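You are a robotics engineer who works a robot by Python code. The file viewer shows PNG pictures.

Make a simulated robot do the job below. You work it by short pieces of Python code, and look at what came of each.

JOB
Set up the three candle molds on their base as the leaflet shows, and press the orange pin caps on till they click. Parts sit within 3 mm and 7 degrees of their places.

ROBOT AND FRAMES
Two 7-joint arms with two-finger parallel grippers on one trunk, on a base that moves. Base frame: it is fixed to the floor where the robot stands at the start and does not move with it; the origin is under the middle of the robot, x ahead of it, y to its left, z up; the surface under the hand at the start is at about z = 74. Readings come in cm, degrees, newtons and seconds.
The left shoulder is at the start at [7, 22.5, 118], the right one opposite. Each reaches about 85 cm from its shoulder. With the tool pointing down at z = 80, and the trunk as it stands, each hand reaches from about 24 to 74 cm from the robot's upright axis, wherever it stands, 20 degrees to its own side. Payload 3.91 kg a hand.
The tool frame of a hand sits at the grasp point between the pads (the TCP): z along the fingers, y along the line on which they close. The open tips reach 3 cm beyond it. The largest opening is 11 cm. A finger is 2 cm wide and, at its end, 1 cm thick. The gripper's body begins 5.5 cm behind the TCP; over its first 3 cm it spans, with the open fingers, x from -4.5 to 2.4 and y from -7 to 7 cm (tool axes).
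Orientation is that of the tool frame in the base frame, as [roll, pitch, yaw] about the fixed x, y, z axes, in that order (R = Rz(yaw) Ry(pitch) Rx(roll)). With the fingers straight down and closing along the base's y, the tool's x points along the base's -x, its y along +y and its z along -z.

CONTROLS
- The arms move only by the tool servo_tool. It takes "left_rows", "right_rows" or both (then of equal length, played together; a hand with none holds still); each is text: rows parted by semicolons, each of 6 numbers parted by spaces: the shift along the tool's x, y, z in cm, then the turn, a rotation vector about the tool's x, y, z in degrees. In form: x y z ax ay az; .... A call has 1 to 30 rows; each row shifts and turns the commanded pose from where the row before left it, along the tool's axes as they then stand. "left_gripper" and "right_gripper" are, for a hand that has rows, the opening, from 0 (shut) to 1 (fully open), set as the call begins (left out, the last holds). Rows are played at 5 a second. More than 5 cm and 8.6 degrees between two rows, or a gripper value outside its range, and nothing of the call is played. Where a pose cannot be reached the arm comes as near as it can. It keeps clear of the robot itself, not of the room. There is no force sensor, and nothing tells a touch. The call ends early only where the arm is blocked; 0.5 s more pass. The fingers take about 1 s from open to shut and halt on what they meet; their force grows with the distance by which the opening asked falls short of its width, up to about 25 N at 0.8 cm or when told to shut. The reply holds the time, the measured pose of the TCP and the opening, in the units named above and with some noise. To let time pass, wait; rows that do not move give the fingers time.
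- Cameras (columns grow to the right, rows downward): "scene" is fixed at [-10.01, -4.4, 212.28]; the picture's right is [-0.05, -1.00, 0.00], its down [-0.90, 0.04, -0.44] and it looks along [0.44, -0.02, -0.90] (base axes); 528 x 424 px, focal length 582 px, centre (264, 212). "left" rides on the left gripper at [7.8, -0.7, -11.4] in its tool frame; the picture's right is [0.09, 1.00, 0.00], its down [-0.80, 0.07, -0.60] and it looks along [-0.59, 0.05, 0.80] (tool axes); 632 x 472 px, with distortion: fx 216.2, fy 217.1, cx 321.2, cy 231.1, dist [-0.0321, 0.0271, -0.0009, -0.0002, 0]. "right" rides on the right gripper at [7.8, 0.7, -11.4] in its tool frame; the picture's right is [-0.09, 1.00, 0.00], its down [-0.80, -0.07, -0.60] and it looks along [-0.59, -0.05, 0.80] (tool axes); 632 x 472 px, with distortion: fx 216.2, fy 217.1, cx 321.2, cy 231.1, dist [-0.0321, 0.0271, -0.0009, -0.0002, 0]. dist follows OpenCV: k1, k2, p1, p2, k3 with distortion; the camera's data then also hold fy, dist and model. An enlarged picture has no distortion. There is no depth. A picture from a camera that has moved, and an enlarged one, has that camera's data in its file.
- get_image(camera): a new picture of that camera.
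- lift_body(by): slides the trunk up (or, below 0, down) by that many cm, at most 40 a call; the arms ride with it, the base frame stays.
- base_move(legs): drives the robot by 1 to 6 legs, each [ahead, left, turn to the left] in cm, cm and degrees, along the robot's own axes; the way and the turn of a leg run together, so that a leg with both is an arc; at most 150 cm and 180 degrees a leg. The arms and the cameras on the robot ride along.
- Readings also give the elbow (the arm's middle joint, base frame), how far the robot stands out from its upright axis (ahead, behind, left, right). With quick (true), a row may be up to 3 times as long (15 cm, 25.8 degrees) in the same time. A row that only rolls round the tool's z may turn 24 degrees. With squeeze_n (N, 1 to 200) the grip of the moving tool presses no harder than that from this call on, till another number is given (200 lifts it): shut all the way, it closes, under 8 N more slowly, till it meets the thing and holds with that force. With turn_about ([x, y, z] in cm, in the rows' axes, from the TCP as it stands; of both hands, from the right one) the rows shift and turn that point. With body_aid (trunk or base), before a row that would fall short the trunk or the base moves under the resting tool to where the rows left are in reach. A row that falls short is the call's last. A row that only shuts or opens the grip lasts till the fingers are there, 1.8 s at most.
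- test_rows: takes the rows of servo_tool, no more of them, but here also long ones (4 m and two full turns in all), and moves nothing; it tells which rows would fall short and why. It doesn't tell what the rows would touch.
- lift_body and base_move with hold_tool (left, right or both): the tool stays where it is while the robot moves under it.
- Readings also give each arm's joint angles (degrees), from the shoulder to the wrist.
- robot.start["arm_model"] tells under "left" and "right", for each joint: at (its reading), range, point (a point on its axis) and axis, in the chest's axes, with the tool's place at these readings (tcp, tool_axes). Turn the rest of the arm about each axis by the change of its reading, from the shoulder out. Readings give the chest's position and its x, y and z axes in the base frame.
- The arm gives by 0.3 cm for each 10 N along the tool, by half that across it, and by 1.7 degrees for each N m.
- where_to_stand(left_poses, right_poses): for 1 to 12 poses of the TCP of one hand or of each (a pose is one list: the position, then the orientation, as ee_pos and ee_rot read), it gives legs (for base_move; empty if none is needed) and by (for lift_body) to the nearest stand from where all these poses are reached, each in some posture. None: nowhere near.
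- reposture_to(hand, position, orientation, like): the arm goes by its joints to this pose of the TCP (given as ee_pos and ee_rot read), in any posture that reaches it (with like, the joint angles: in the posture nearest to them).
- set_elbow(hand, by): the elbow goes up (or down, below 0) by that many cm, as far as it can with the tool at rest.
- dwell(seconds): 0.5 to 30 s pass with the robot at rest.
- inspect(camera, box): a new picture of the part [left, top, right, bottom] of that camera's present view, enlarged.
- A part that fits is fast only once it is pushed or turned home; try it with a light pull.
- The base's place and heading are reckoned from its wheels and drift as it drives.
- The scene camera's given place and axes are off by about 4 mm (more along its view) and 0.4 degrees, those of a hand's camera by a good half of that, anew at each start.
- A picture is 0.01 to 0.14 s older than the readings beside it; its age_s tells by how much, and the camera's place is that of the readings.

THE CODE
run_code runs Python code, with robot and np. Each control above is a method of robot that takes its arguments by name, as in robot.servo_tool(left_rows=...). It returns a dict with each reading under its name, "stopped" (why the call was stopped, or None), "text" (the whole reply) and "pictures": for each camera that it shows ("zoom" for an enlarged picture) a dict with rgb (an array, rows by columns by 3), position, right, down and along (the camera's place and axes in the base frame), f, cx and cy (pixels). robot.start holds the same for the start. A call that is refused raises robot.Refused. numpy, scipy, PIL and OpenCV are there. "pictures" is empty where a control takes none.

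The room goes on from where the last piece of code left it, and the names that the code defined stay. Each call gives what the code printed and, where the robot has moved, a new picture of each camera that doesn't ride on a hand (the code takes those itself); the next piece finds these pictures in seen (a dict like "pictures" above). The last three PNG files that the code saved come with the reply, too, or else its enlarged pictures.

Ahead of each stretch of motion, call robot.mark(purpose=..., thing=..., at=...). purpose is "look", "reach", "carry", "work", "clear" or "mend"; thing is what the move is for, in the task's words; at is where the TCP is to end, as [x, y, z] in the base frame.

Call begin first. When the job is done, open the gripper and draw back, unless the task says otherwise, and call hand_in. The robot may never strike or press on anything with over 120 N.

Request:
begin()

```text
The code runs in /workdir/runs/start0.
time_s: 0.0
left_ee_pos: [49.21, 2.71, 103.04]
left_ee_rot: [179.9, -0.1, -179.9]
left_grip_width: 11.01
left_joint angles: [116.7, 13.9, -104.3, 87.5, -83.7, 26.0, 161.8]
left_elbow: [33.68, 27.92, 131.05]
right_ee_pos: [37.8, -34.47, 100.82]
right_ee_rot: [-180.0, -0.1, -179.9]
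right_grip_width: 10.99
right_joint angles: [-11.3, 122.3, 14.7, 124.4, -71.8, 26.2, 136.2]
right_elbow: [12.07, -47.89, 133.68]
trunk travel left (down, up): [-67.5, 26.5]
robot x, y, heading: [0.18, 0.05, -0.1]
stands out: [53.9, 26.5, 34.5, 55.9]
chest position: [0.5, -0.19, 118.07]
chest axes: [[1.0, 0.0, -0.0038], [0.0, 1.0, 0.0015], [0.0038, -0.0015, 1.0]]
at 0 s; pictures: scene
```

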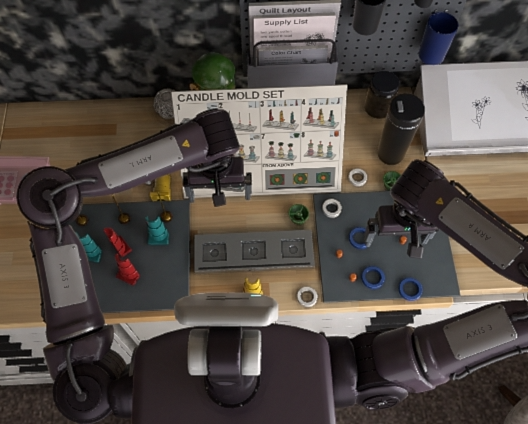

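```python
from PIL import Image
import cv2, json
def save(p,name,s=1):
    im=Image.fromarray(p['rgb'])
    if s!=1: im=im.resize((int(im.width*s),int(im.height*s)),Image.LANCZOS)
    im.save(name)
print(robot.start.keys())
print(robot.start['arm_model'])
r=robot.inspect(camera='scene',box=[165,80,355,205]); print(r['text']); p=r['pictures']['zoom']; print({k:v for k,v in p.items() if k!='rgb'}, p['rgb'].shape); save(p,'a.png')
L0=robot.get_image(camera='left')['pictures']['left']; save(L0,'l.png',2)
R0=robot.get_image(camera='right')['pictures']['right']; save(R0,'r.png',2)
print({k:v for k,v in L0.items() if k!='rgb'})
```

```text
dict_keys(['stopped', 'text', 'time_s', 'left_ee_pos', 'left_ee_rot', 'left_grip_width', 'left_joint angles', 'left_elbow', 'right_ee_pos', 'right_ee_rot', 'right_grip_width', 'right_joint angles', 'right_elbow', 'trunk travel left (down, up)', 'robot x, y, heading', 'stands out', 'chest position', 'chest axes', 'pictures', 'arm_model'])
{'left': {'at': [116.68, 13.89, -104.29, 87.51, -83.7, 25.99, 161.81], 'range': [[-66.0, 170.0], [-23.0, 147.0], [-147.0, 147.0], [2.0, 144.0], [-84.0, 84.0], [-115.0, 115.0], [-172.0, 172.0]], 'point': [[6.56, 15.67, 0.02], [6.56, 22.67, 0.01], [14.35, 24.84, 3.96], [33.17, 28.01, 12.95], [45.03, 2.08, 11.14], [48.2, 3.09, 4.42], [48.23, 3.08, -1.08]], 'axis': [[0.0, -1.0, 0.0015], [-0.4523, 0.0013, 0.8919], [-0.8658, -0.2406, -0.4387], [0.3855, 0.2383, -0.8914], [-0.8511, -0.2813, -0.4432], [-0.312, 0.9501, -0.0039], [-0.0065, 0.002, 1.0]], 'slides': [False, False, False, False, False, False, False], 'tcp': [48.32, 3.05, -14.58], 'tool_axes': [[-1.0, 0.0001, -0.0065], [0.0001, 1.0, -0.002], [0.0065, -0.002, -1.0]]}, 'right': {'at': [-11.3, 122.29, 14.71, 124.39, -71.79, 26.24, 136.15], 'range': [[-66.0, 170.0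], [-23.0, 147.0], [-147.0, 147.0], [2.0, 144.0], [-84.0, 84.0], [-115.0, 115.0], [-172.0, 172.0]], 'point': [[6.56, -15.33, 0.07], [6.56, -22.33, 0.08], [7.48, -29.93, 4.81], [11.62, -47.39, 15.89], [34.55, -31.85, 8.91], [36.98, -34.16, 2.2], [37.02, -34.17, -3.3]], 'axis': [[0.0, -1.0, 0.0015], [-0.9814, 0.0003, 0.1922], [0.1026, -0.8446, 0.5254], [-0.0921, 0.5179, 0.8505], [0.6441, -0.6204, 0.4475], [0.6926, 0.7213, 0.0031], [0.0065, -0.0019, -1.0]], 'slides': [False, False, False, False, False, False, False], 'tcp': [37.11, -34.19, -16.8], 'tool_axes': [[-1.0, -0.0001, -0.0065], [-0.0001, 1.0, -0.0019], [0.0065, -0.0019, -1.0]]}}
2.78 times; it has an f, cx and cy of its own
{'position': array([-10.01,  -4.4 , 212.28]), 'right': array([-0.0499, -0.9988,  0.    ]), 'down': array([-0.8989,  0.045 , -0.4358]), 'along': array([ 0.4353, -0.0218, -0.9   ]), 'f': 1618.6, 'cx': 275.1, 'cy': 405.1, 'age_s': 0.034} (424, 528, 3)
{'position': array([ 41.3 ,   1.98, 114.52]), 'right': array([-0.0882,  0.9961,  0.0012]), 'down': array([0.8014, 0.0702, 0.594 ]), 'along': array([ 0.5916,  0.0534, -0.8044]), 'f': 216.2, 'cx': 321.2, 'cy': 231.1, 'fy': 217.1, 'dist': array([-0.0321,  0.0271, -0.0009, -0.0002,  0.    ]), 'model': 'radial', 'age_s': 0.023}
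at 0 s; pictures: a.png, l.png, r.png
```

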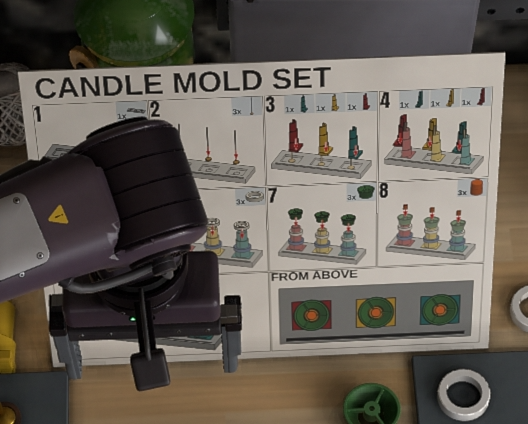

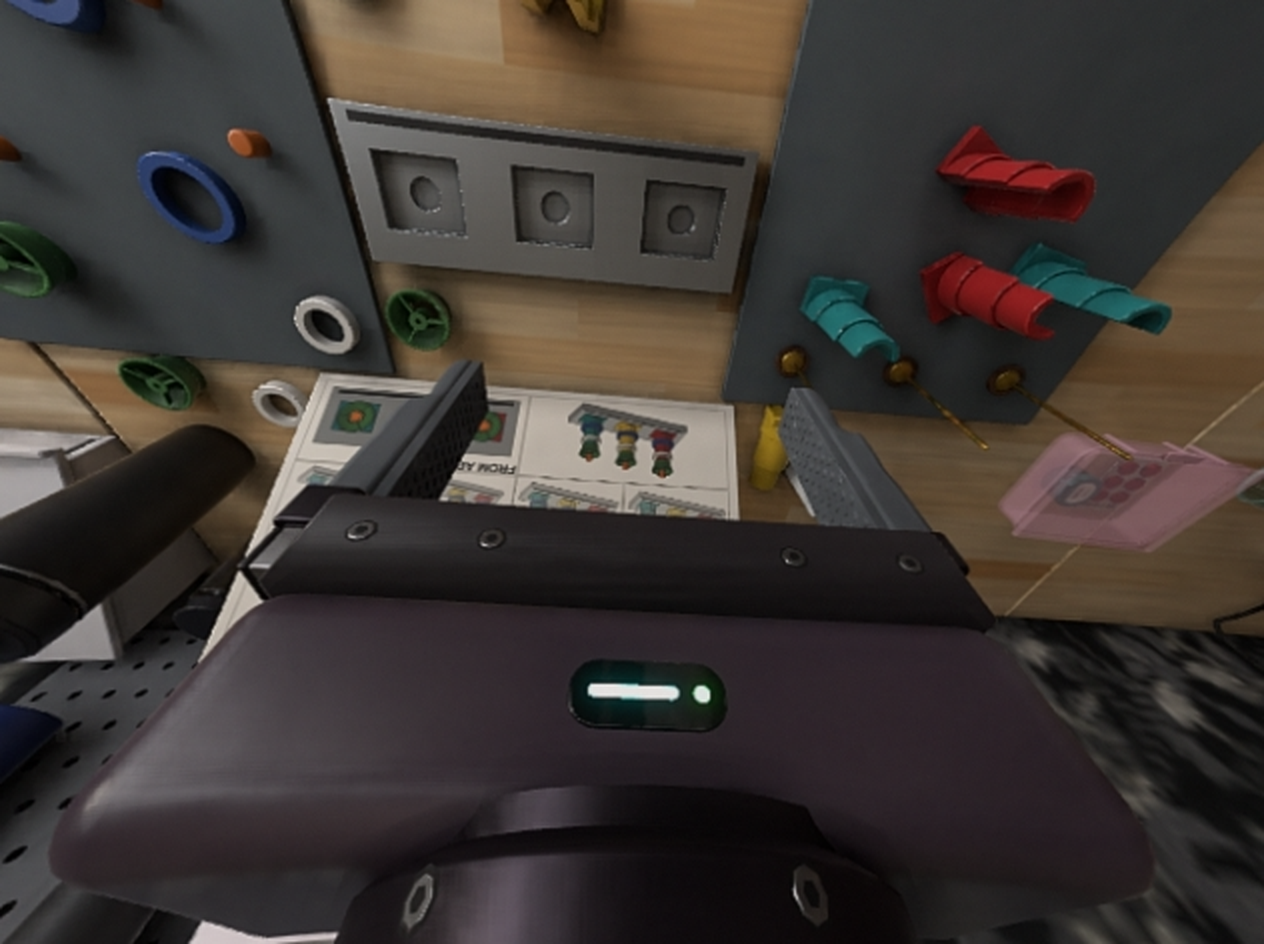

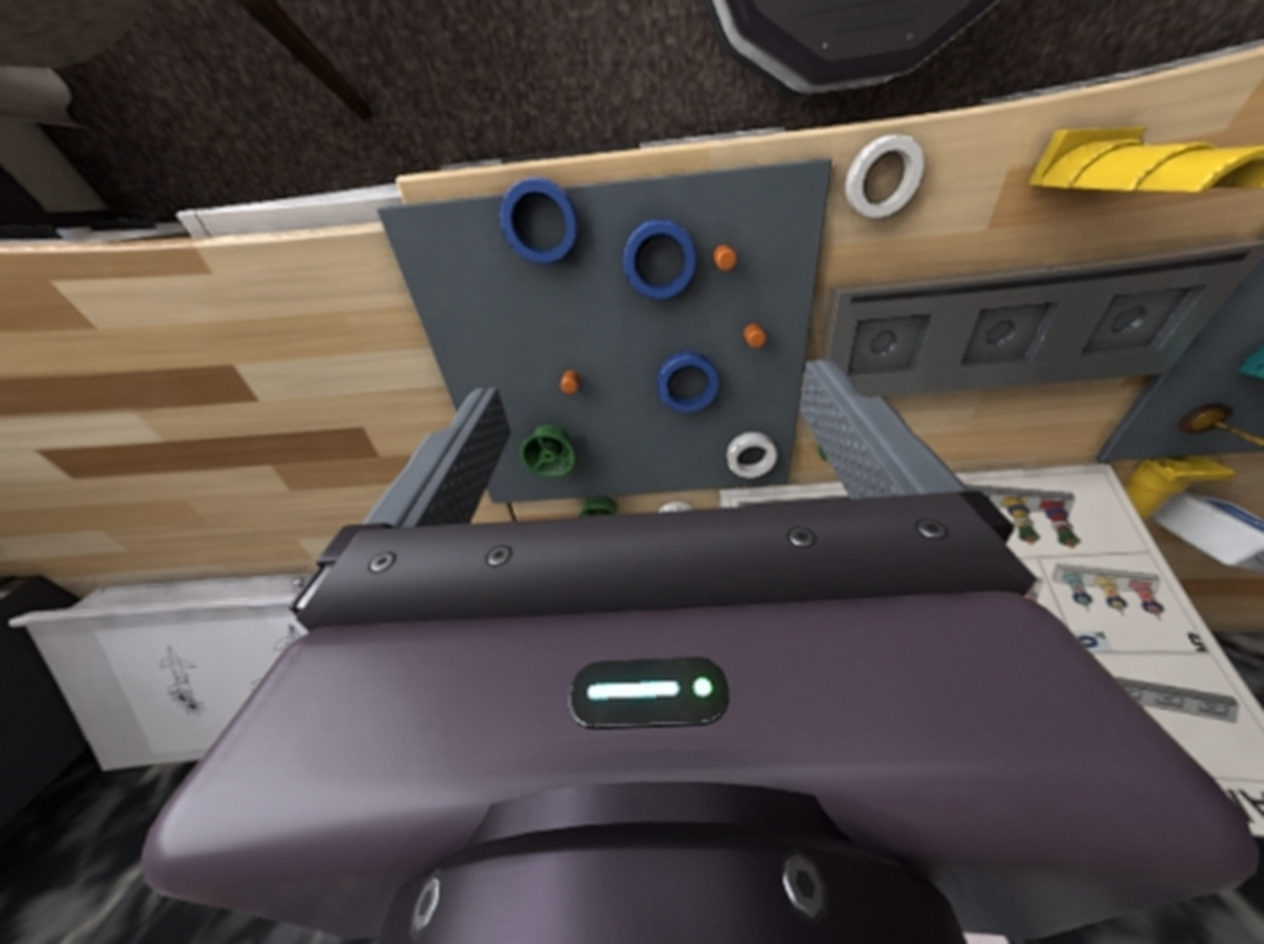

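```python
def zoom(cam,box,name=None,s=2):
    r=robot.inspect(camera=cam,box=[int(b) for b in box]); p=r['pictures']['zoom']
    if name: save(p,name,s)
    return p
z1=zoom('scene',[255,105,345,150],'a.png',2.4)
z2=zoom('scene',[255,138,345,205],'b.png',2.4)
z3=zoom('scene',[195,105,285,175],'c.png',2.4)
print(z1['rgb'].shape)
```

```text
(424, 528, 3)
at 0 s; pictures: a.png, b.png, c.png
```

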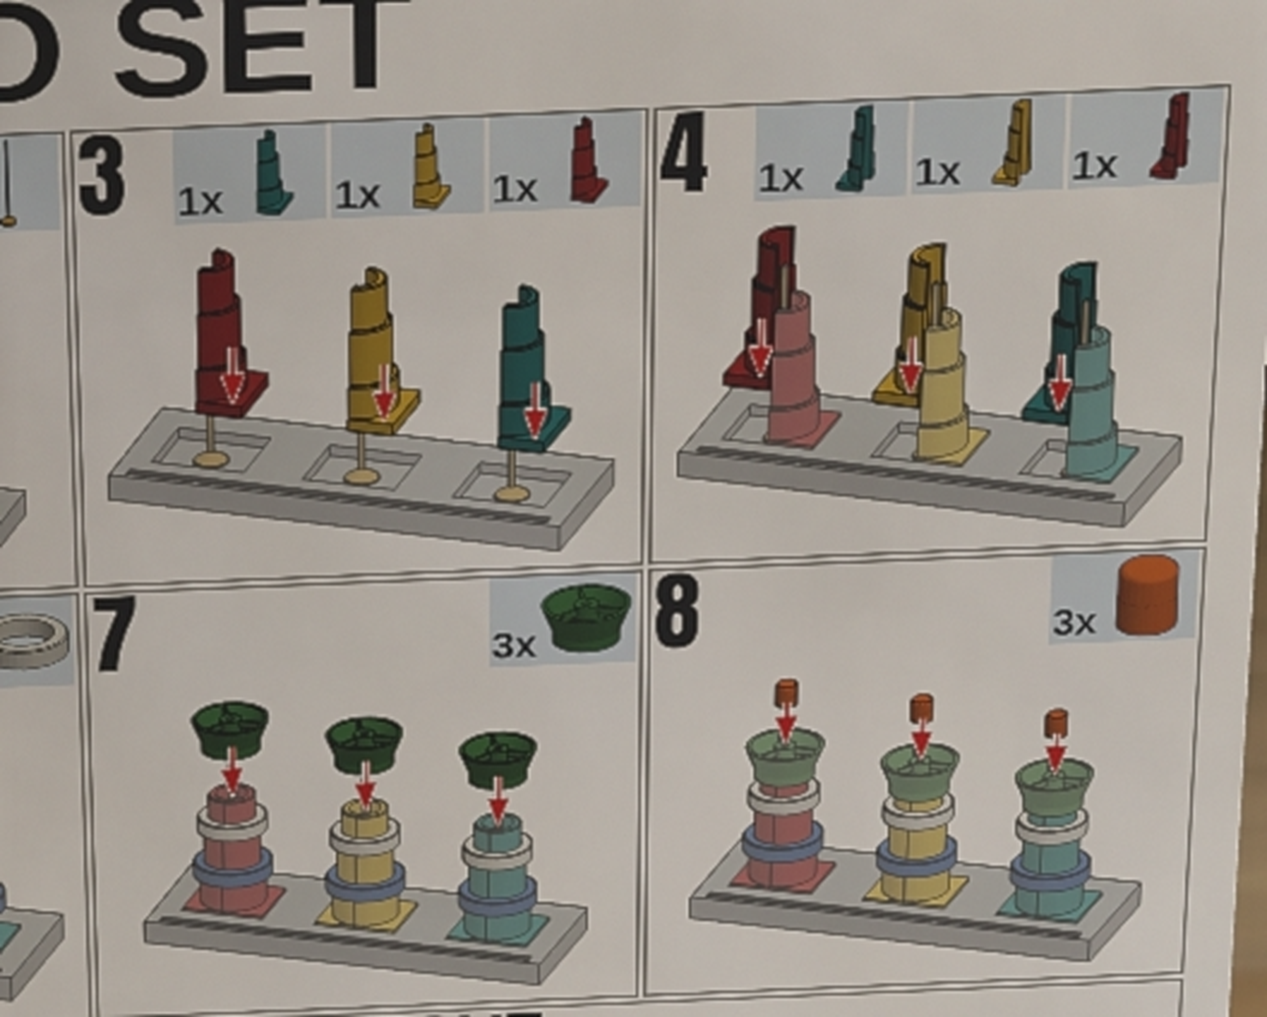

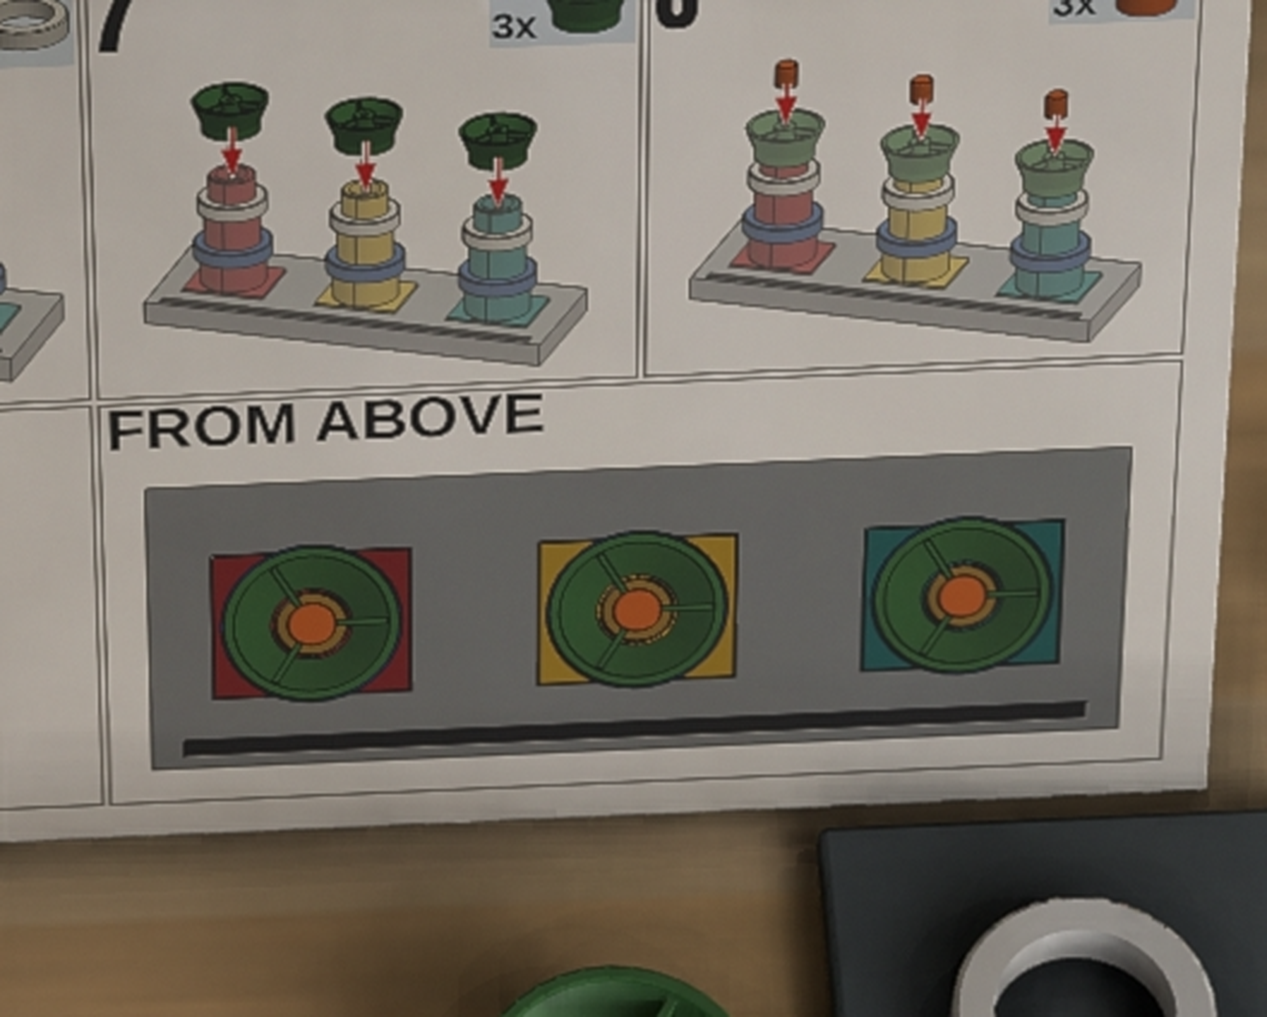

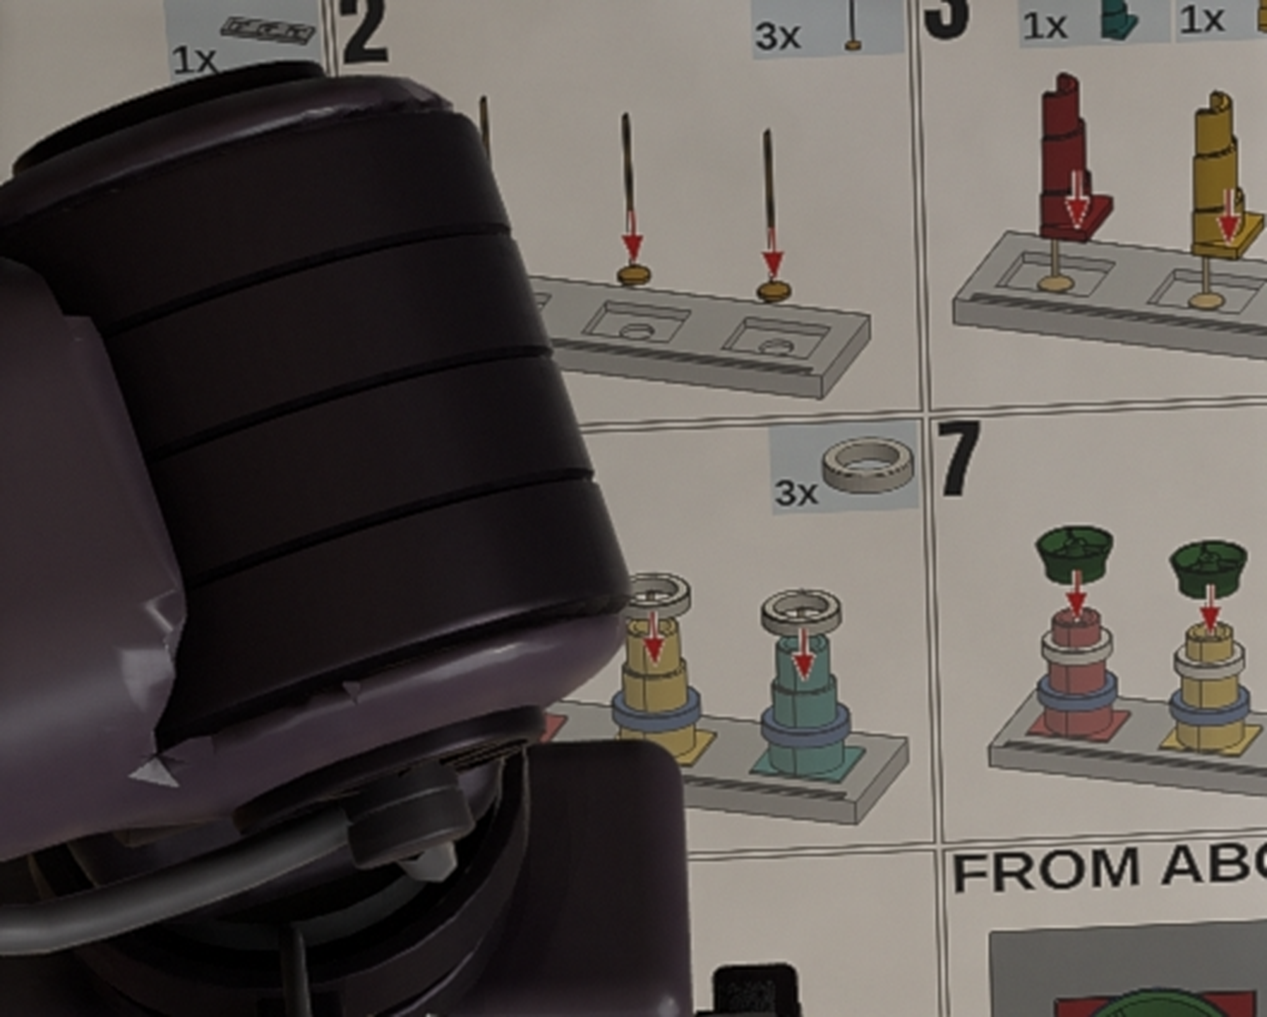

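```python
s1=zoom('scene',[65,175,185,295],'a.png',2.4)
s2=zoom('scene',[185,200,325,315],'b.png',2.4)
s3=zoom('scene',[310,160,445,310],'c.png',2.4)
```

```text
at 0 s; pictures: a.png, b.png, c.png
```

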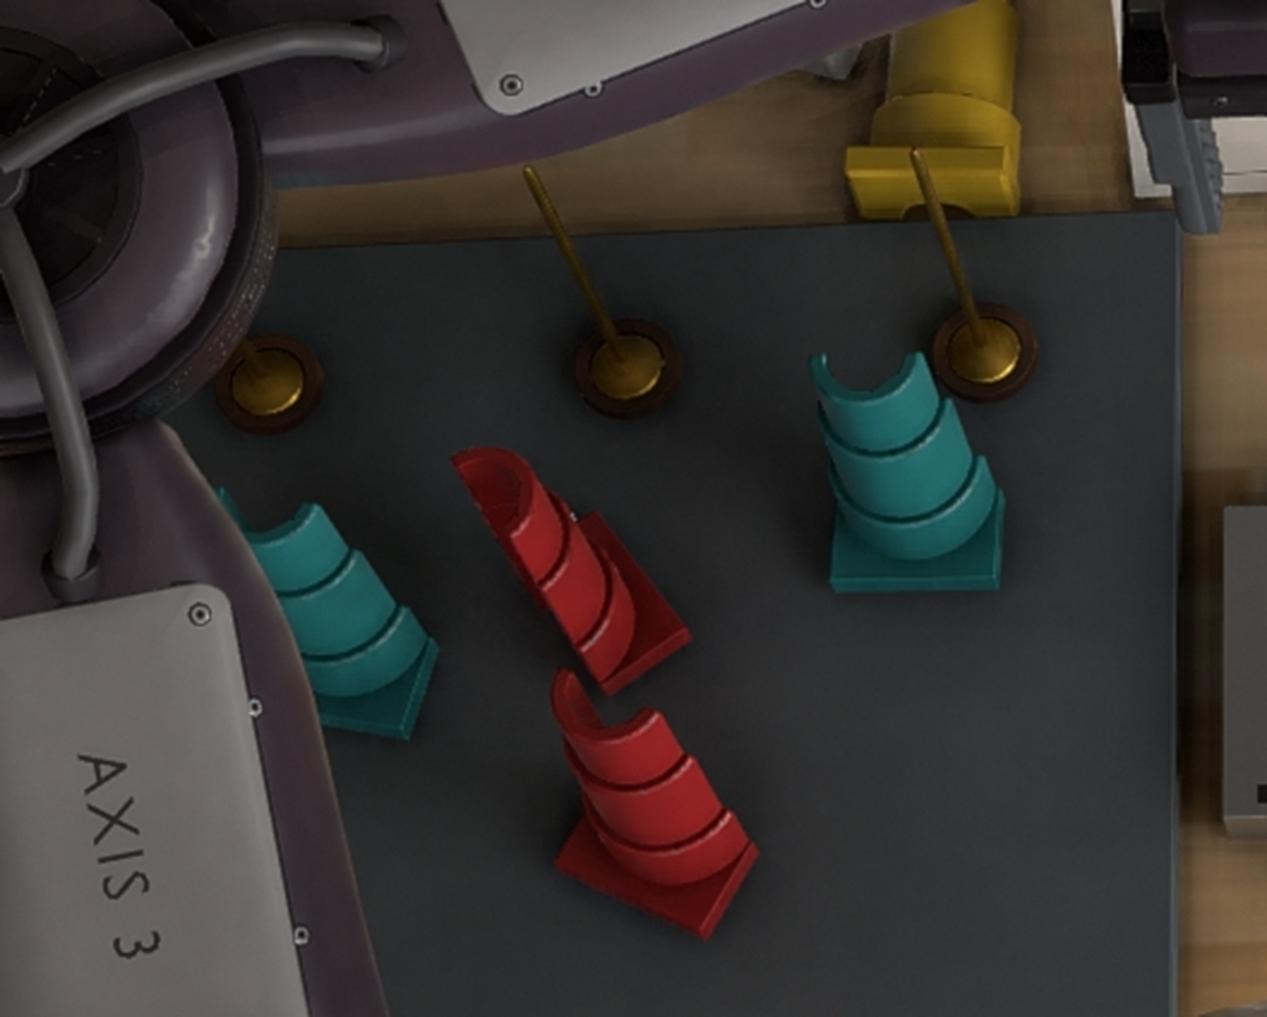

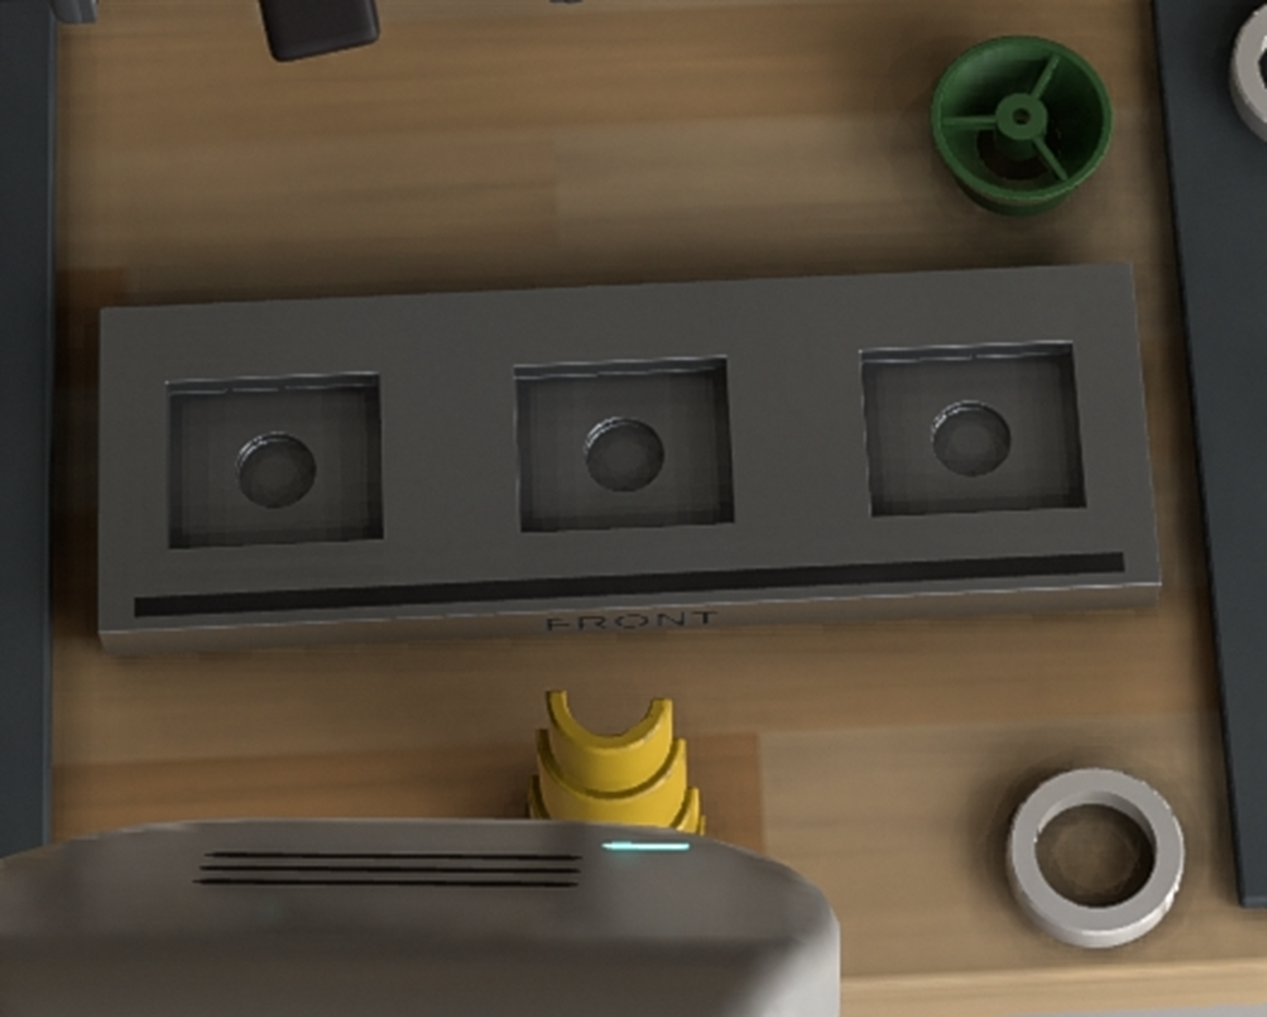

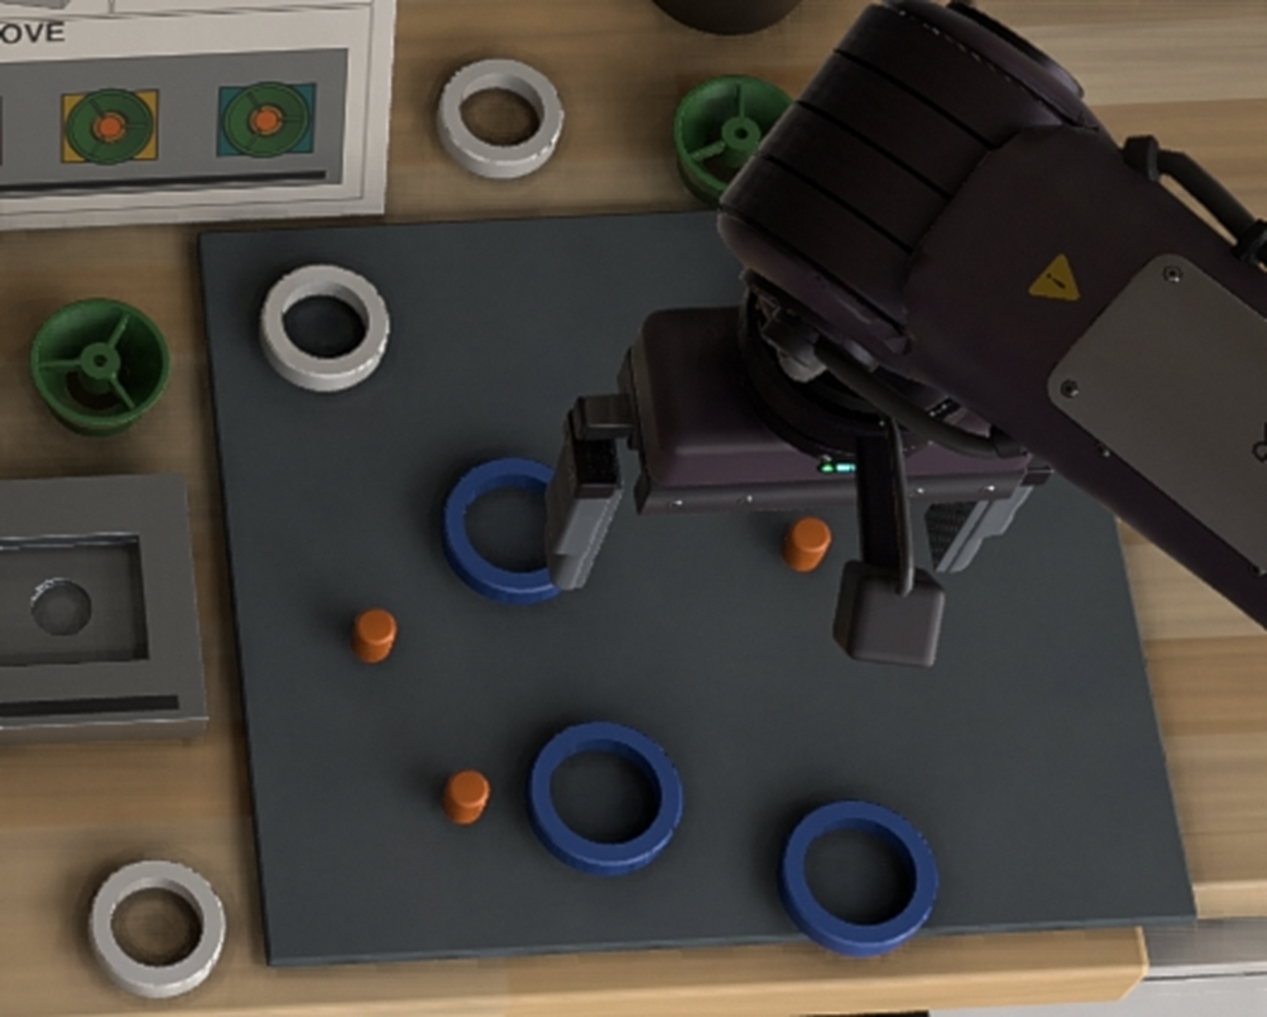

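```python
l1=zoom('left',[380,50,600,240],'a.png',2)
l2=zoom('left',[160,30,390,160],'b.png',2)
l3=zoom('left',[250,180,380,270],'c.png',2)
print(l1['rgb'].shape,{k:v for k,v in l1.items() if k!='rgb'})
```

```text
(472, 632, 3) {'position': array([ 41.3 ,   1.98, 114.52]), 'right': array([-0.0882,  0.9961,  0.0012]), 'down': array([0.8014, 0.0702, 0.594 ]), 'along': array([ 0.5916,  0.0534, -0.8044]), 'f': 535.9, 'cx': -96.7, 'cy': 449.8, 'age_s': 0.023}
at 0 s; pictures: a.png, b.png, c.png
```

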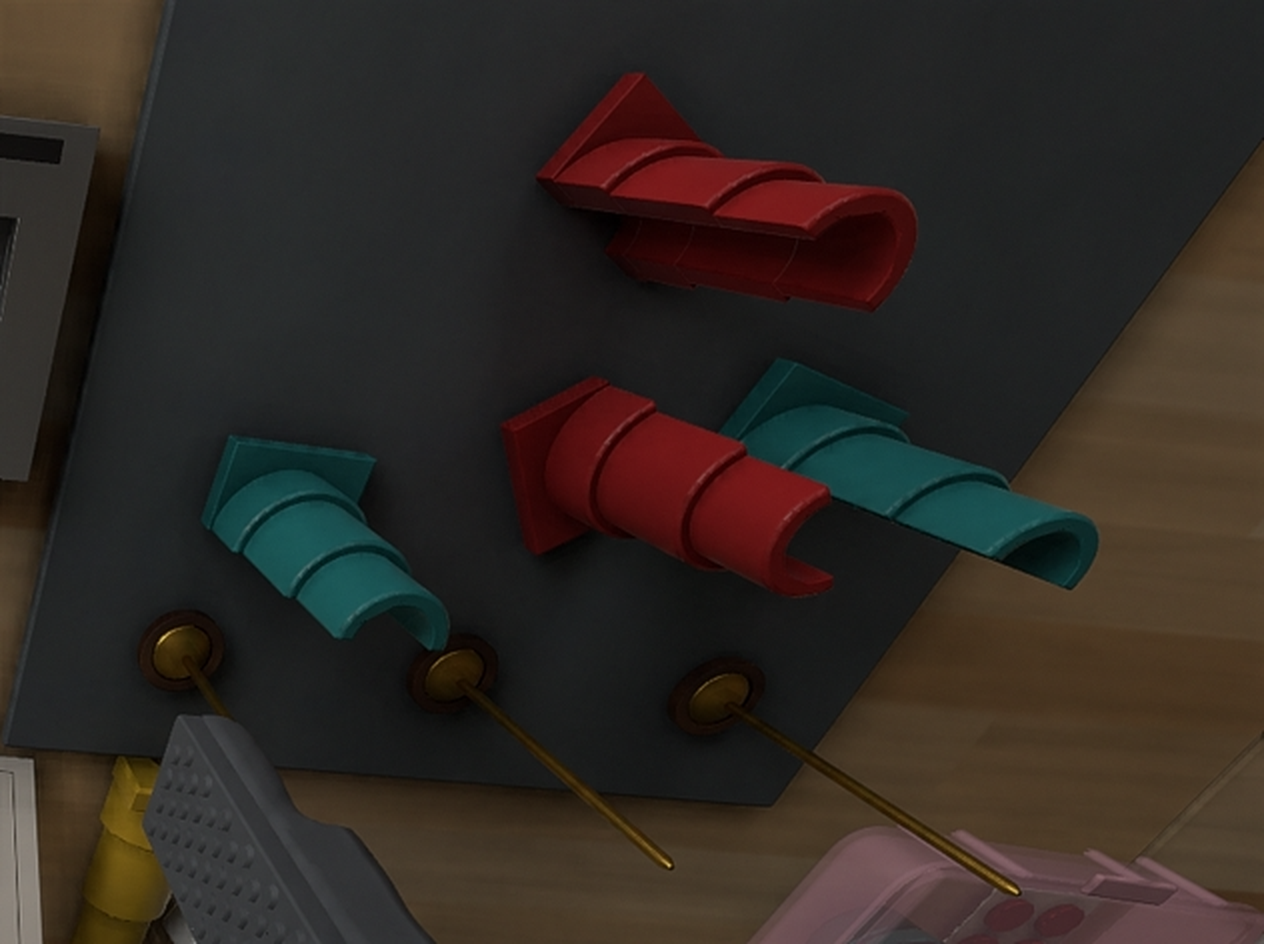

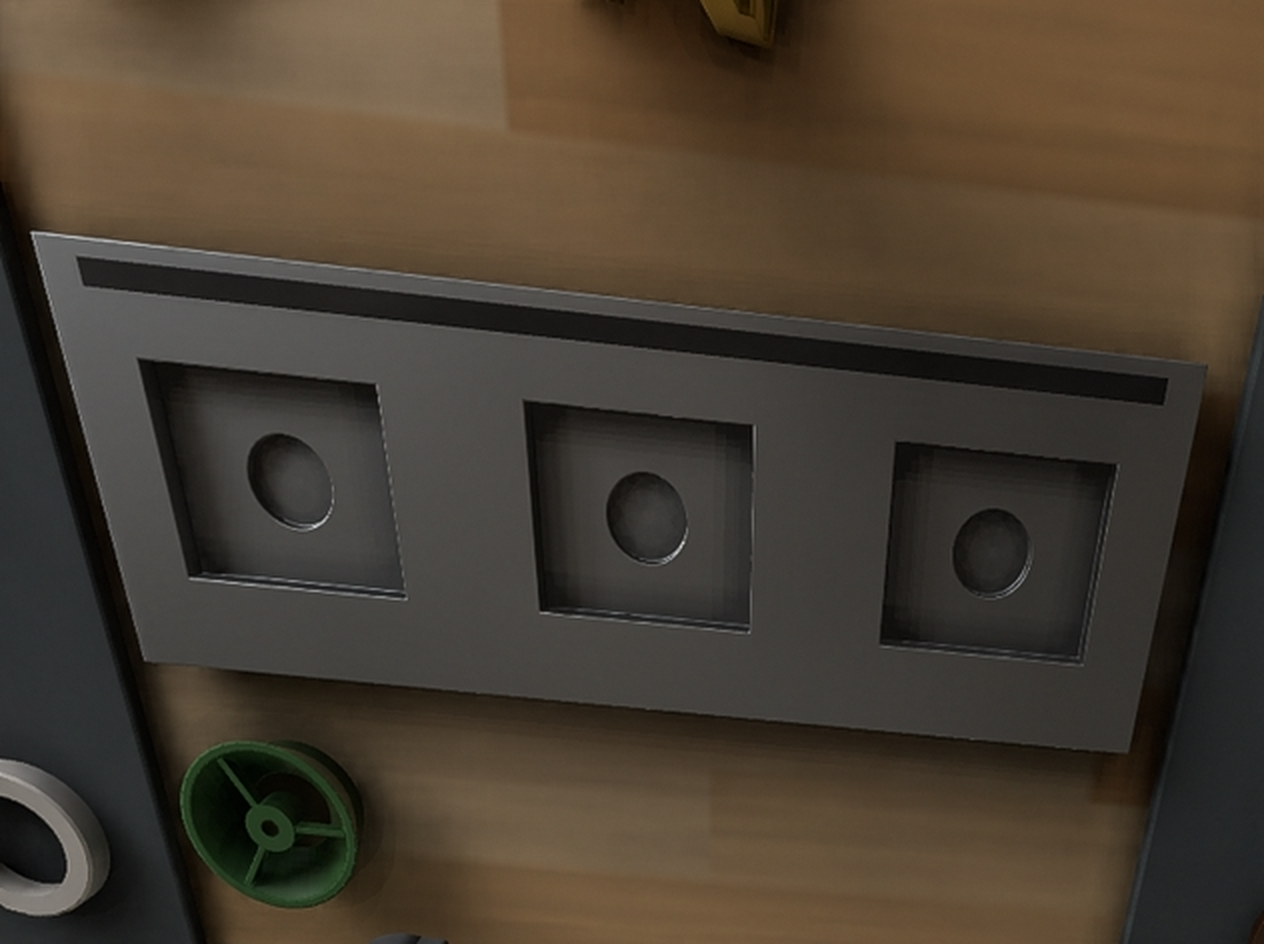

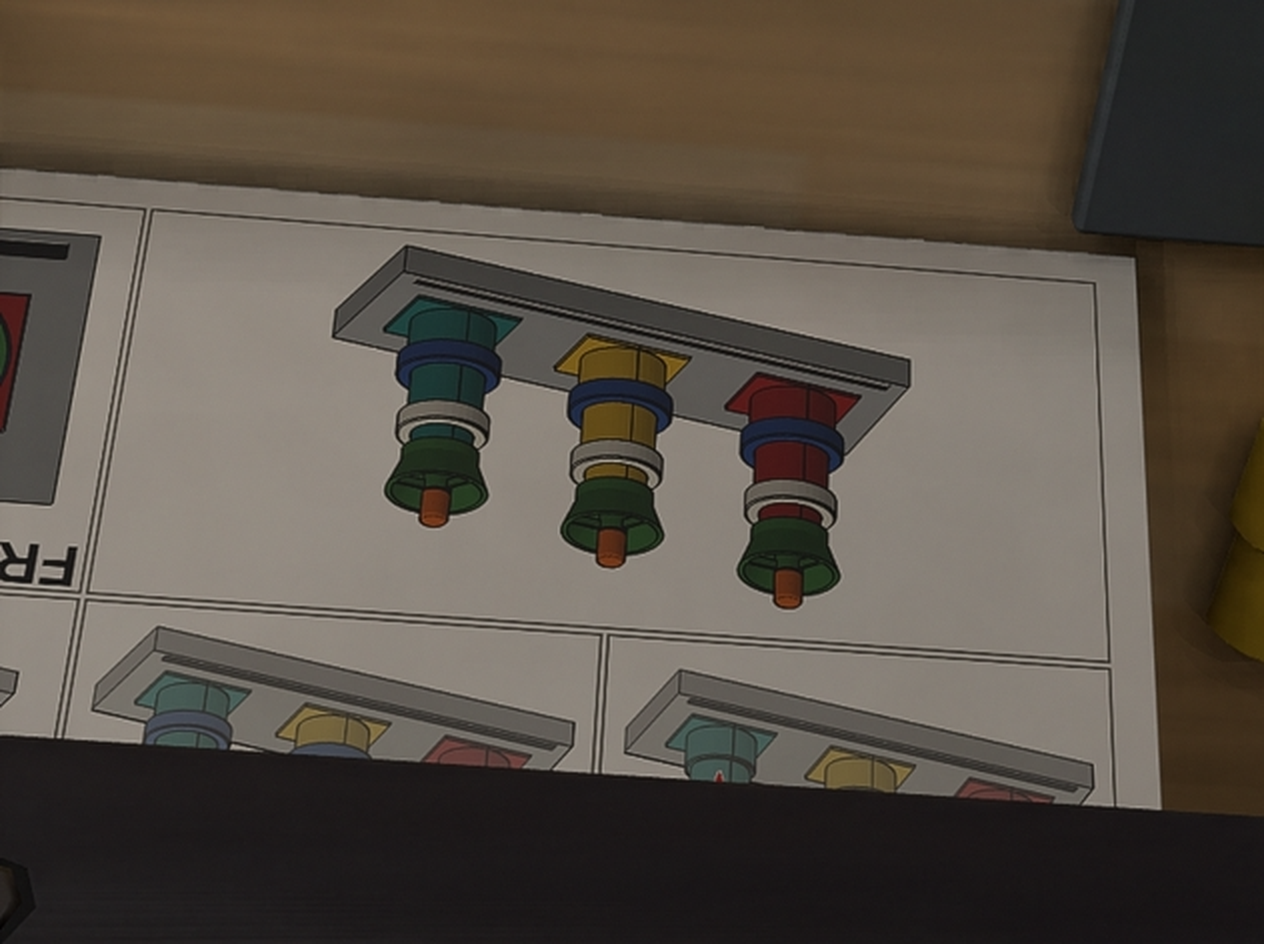

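```python
r1=zoom('right',[230,70,420,260],'a.png',2)
r2=zoom('right',[400,40,632,215],'b.png',2)
r3=zoom('right',[520,190,632,300],'c.png',2)
```

```text
at 0 s; pictures: a.png, b.png, c.png
```

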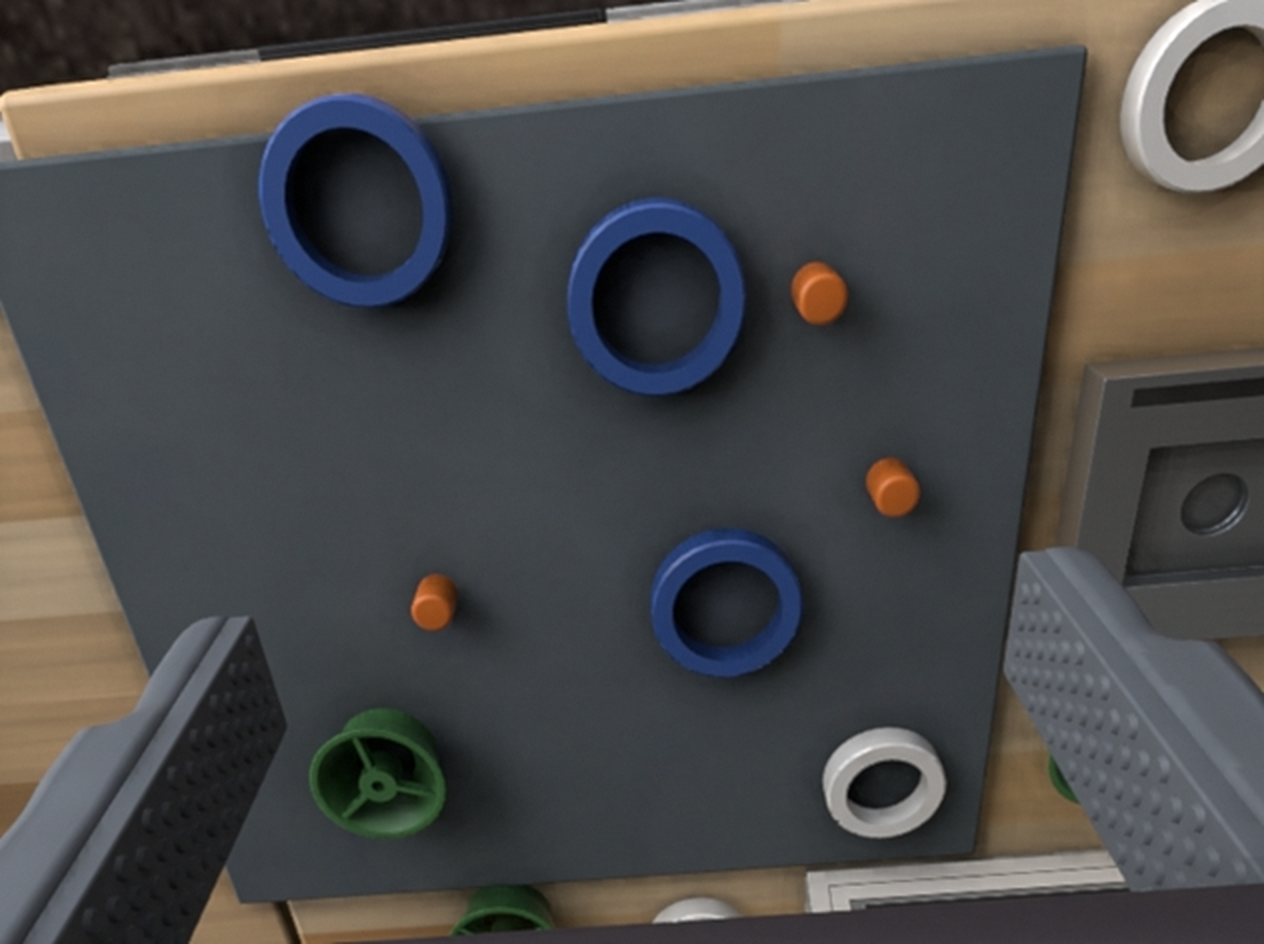

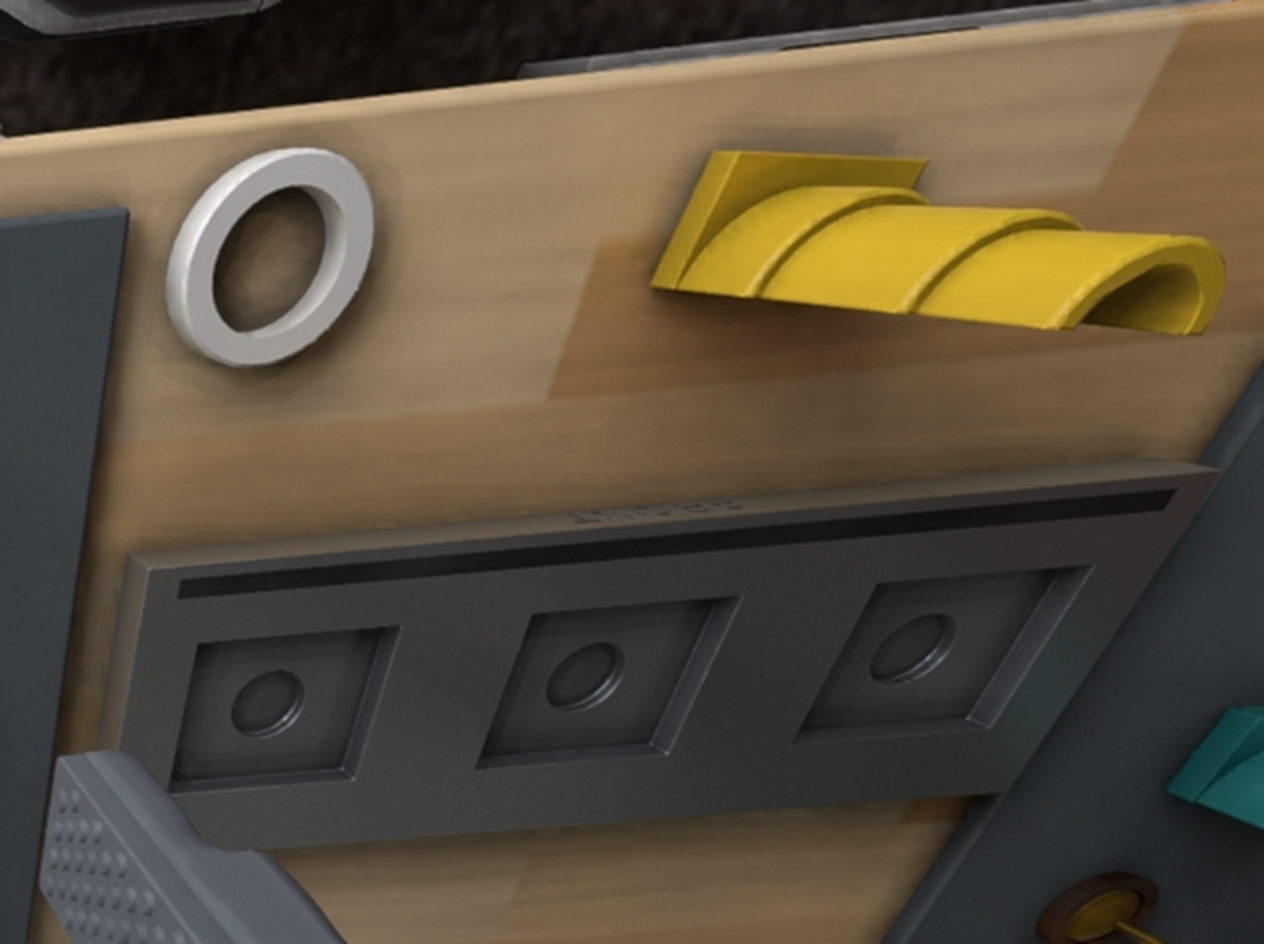

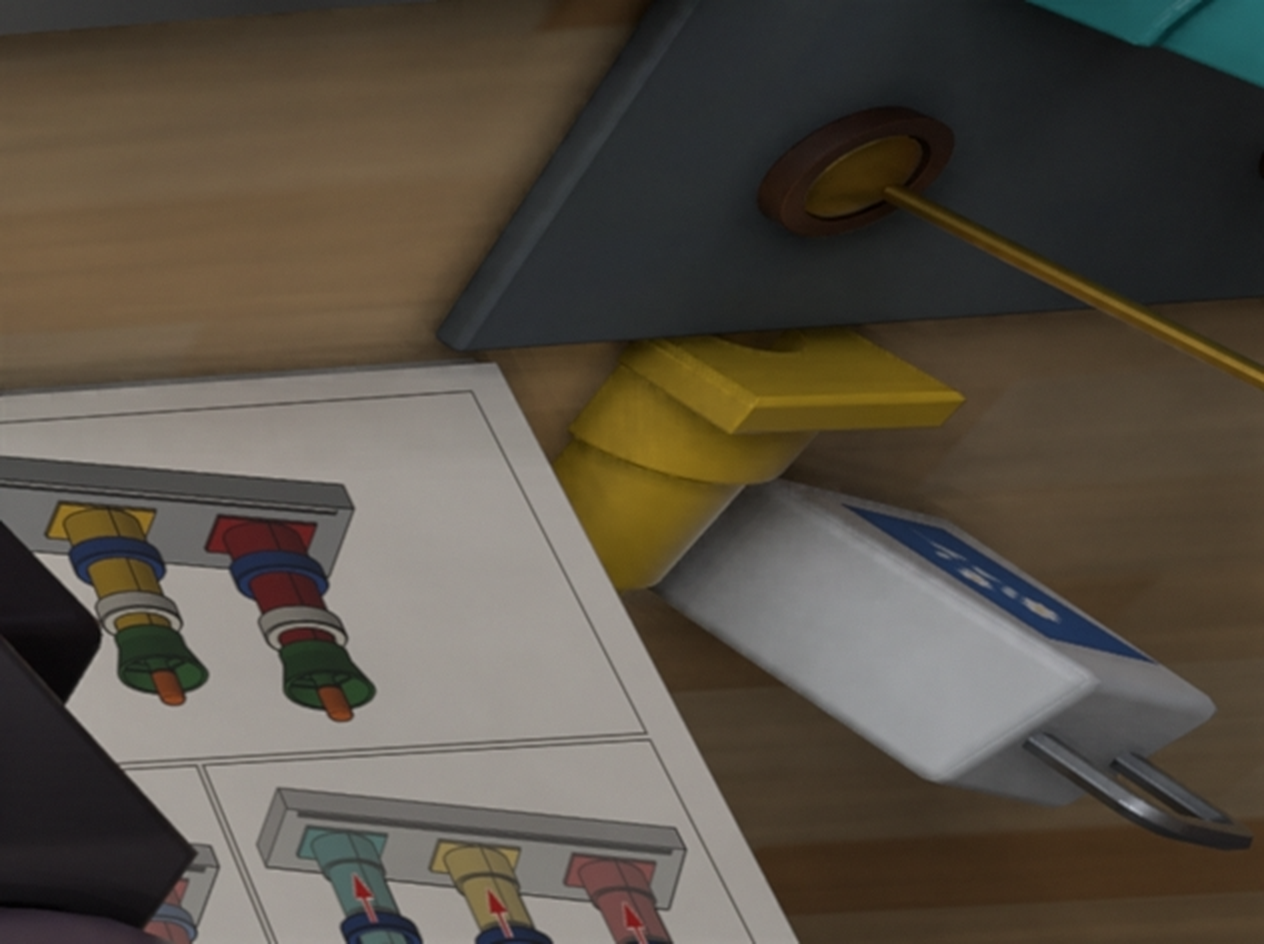

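```python
from scipy.spatial.transform import Rotation as Rot
from scipy.optimize import least_squares
np.set_printoptions(precision=3,suppress=True,linewidth=150)
def camR(p):
    M=np.stack([p['right'],p['down'],p['along']],1).astype(float)
    U,_,Vt=np.linalg.svd(M); return U@Vt
def ray(p,u,v,s=1):
    # u,v in picture scaled by s
    u=u/s; v=v/s
    if 'dist' in p and p.get('dist') is not None:
        K=np.array([[p['f'],0,p['cx']],[0,p.get('fy',p['f']),p['cy']],[0,0,1]])
        x,y=cv2.undistortPoints(np.array([[[u,v]]],float),K,np.array(p['dist']))[0,0]
    else:
        x=(u-p['cx'])/p['f']; y=(v-p['cy'])/p['f']
    d=camR(p)@np.array([x,y,1.]); return np.array(p['position'],float),d/np.linalg.norm(d)
def onz(p,u,v,z,s=1):
    o,d=ray(p,u,v,s); return o+d*(z-o[2])/d[2]
def proj(p,X,s=1):
    X=np.atleast_2d(X); c=(X-np.array(p['position']))@camR(p)
    x=c[:,0]/c[:,2]; y=c[:,1]/c[:,2]
    if 'dist' in p and p.get('dist') is not None:
        k1,k2,p1,p2,k3=p['dist']; r2=x*x+y*y; k=1+k1*r2+k2*r2*r2+k3*r2**3
        x,y=x*k+2*p1*x*y+p2*(r2+2*x*x), y*k+p1*(r2+2*y*y)+2*p2*x*y
    return np.stack([x*p['f']+p['cx'],y*p.get('fy',p['f'])+p['cy']],1)*s
def tri(*obs):
    A=np.zeros((3,3));b=np.zeros(3);rs=[]
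    for p,u,v,s in obs:
        o,d=ray(p,u,v,s); M=np.eye(3)-np.outer(d,d); A+=M; b+=M@o; rs.append((o,d))
    X=np.linalg.solve(A,b)
    return X,np.array([np.linalg.norm(np.cross(X-o,d)) for o,d in rs])
# base top corners & pockets: scene s2(2.4), left l2(2), right r2(2)
pts={
 'b_FR':((1160,583),(32,232),(148,570)),
 'b_FL':((100,632),(1207,366),(1219,468)),
 'b_BL':((101,308),(1129,752),(1003,792)),
 'b_BR':((1130,264),(144,661),None),
 'p3_FR':((1086,507),(137,358),(198,644)),
 'p3_FL':((872,517),(378,384),(402,625)),
 'p3_BL':((860,349),(407,600),(356,781)),
 'p3_BR':((1073,340),(188,578),(168,794)),
 'p2_FR':((735,522),(524,400),(534,615)),
 'p2_FL':((521,532),(755,425),(745,595)),
 'p2_BL':((513,365),(750,633),(668,756)),
 'p2_BR':((727,355),(539,613),(476,770)),
 'p1_FR':((384,538),(896,441),(876,585)),
 'p1_FL':((169,549),(1119,464),(1095,564)),
 'p1_BL':((166,381),(1083,665),(989,730)),
 'p1_BR':((380,372),(879,646),(794,744)),
}
for k,(a,b,c) in pts.items():
    o=[(s2,*a,2.4),(l2,*b,2)]+([(r2,*c,2)] if c else [])
    X,e=tri(*o)
    print(k,X,e, tri(*o[1:])[0] if c else '')
```

```text
b_FR [ 40.654 -19.188  76.69 ] [0.546 0.291 0.332] [ 40.875 -19.006  76.933]
b_FL [40.637 10.372 76.722] [0.484 0.387 0.213] [40.847 10.43  76.887]
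b_BL [50.357 10.274 77.   ] [0.45  0.329 0.133] [50.587 10.385 77.025]
b_BR [ 50.767 -19.675  75.506] [0.318 0.318] 
p3_FR [ 42.991 -17.294  76.804] [0.55  0.314 0.306] [ 43.213 -17.119  77.006]
p3_FL [ 42.992 -11.232  76.765] [0.549 0.334 0.285] [ 43.215 -11.056  76.93 ]
p3_BL [ 48.043 -11.21   76.95 ] [0.533 0.356 0.23 ] [ 48.272 -11.032  77.035]
p3_BR [ 48.006 -17.283  76.935] [0.532 0.365 0.249] [ 48.22  -17.089  77.041]
p2_FR [42.998 -7.412 76.871] [0.533 0.331 0.265] [43.221 -7.271 77.039]
p2_FL [42.982 -1.377 76.89 ] [0.531 0.365 0.235] [43.207 -1.228 77.017]
p2_BL [48.032 -1.386 76.993] [0.5   0.349 0.185] [48.261 -1.261 77.071]
p2_BR [48.012 -7.442 77.006] [0.507 0.376 0.193] [48.237 -7.285 77.081]
p1_FR [43.022  2.42  76.844] [0.517 0.345 0.229] [43.244  2.52  76.997]
p1_FL [42.976  8.45  76.898] [0.52  0.377 0.205] [43.204  8.56  77.016]
p1_BL [48.024  8.427 77.012] [0.482 0.342 0.166] [48.246  8.506 77.103]
p1_BR [47.978  2.386 77.074] [0.501 0.397 0.157] [48.211  2.505 77.147]
at 0 s; pictures: none, as the robot has not moved
```

```python
lA=zoom('left',[0,0,220,215],'a.png',2)
lB=zoom('left',[340,170,440,280],'b.png',2)
sB=zoom('scene',[120,150,200,215],'c.png',2.4)
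```

```text
at 0 s; pictures: a.png, b.png, c.png
```

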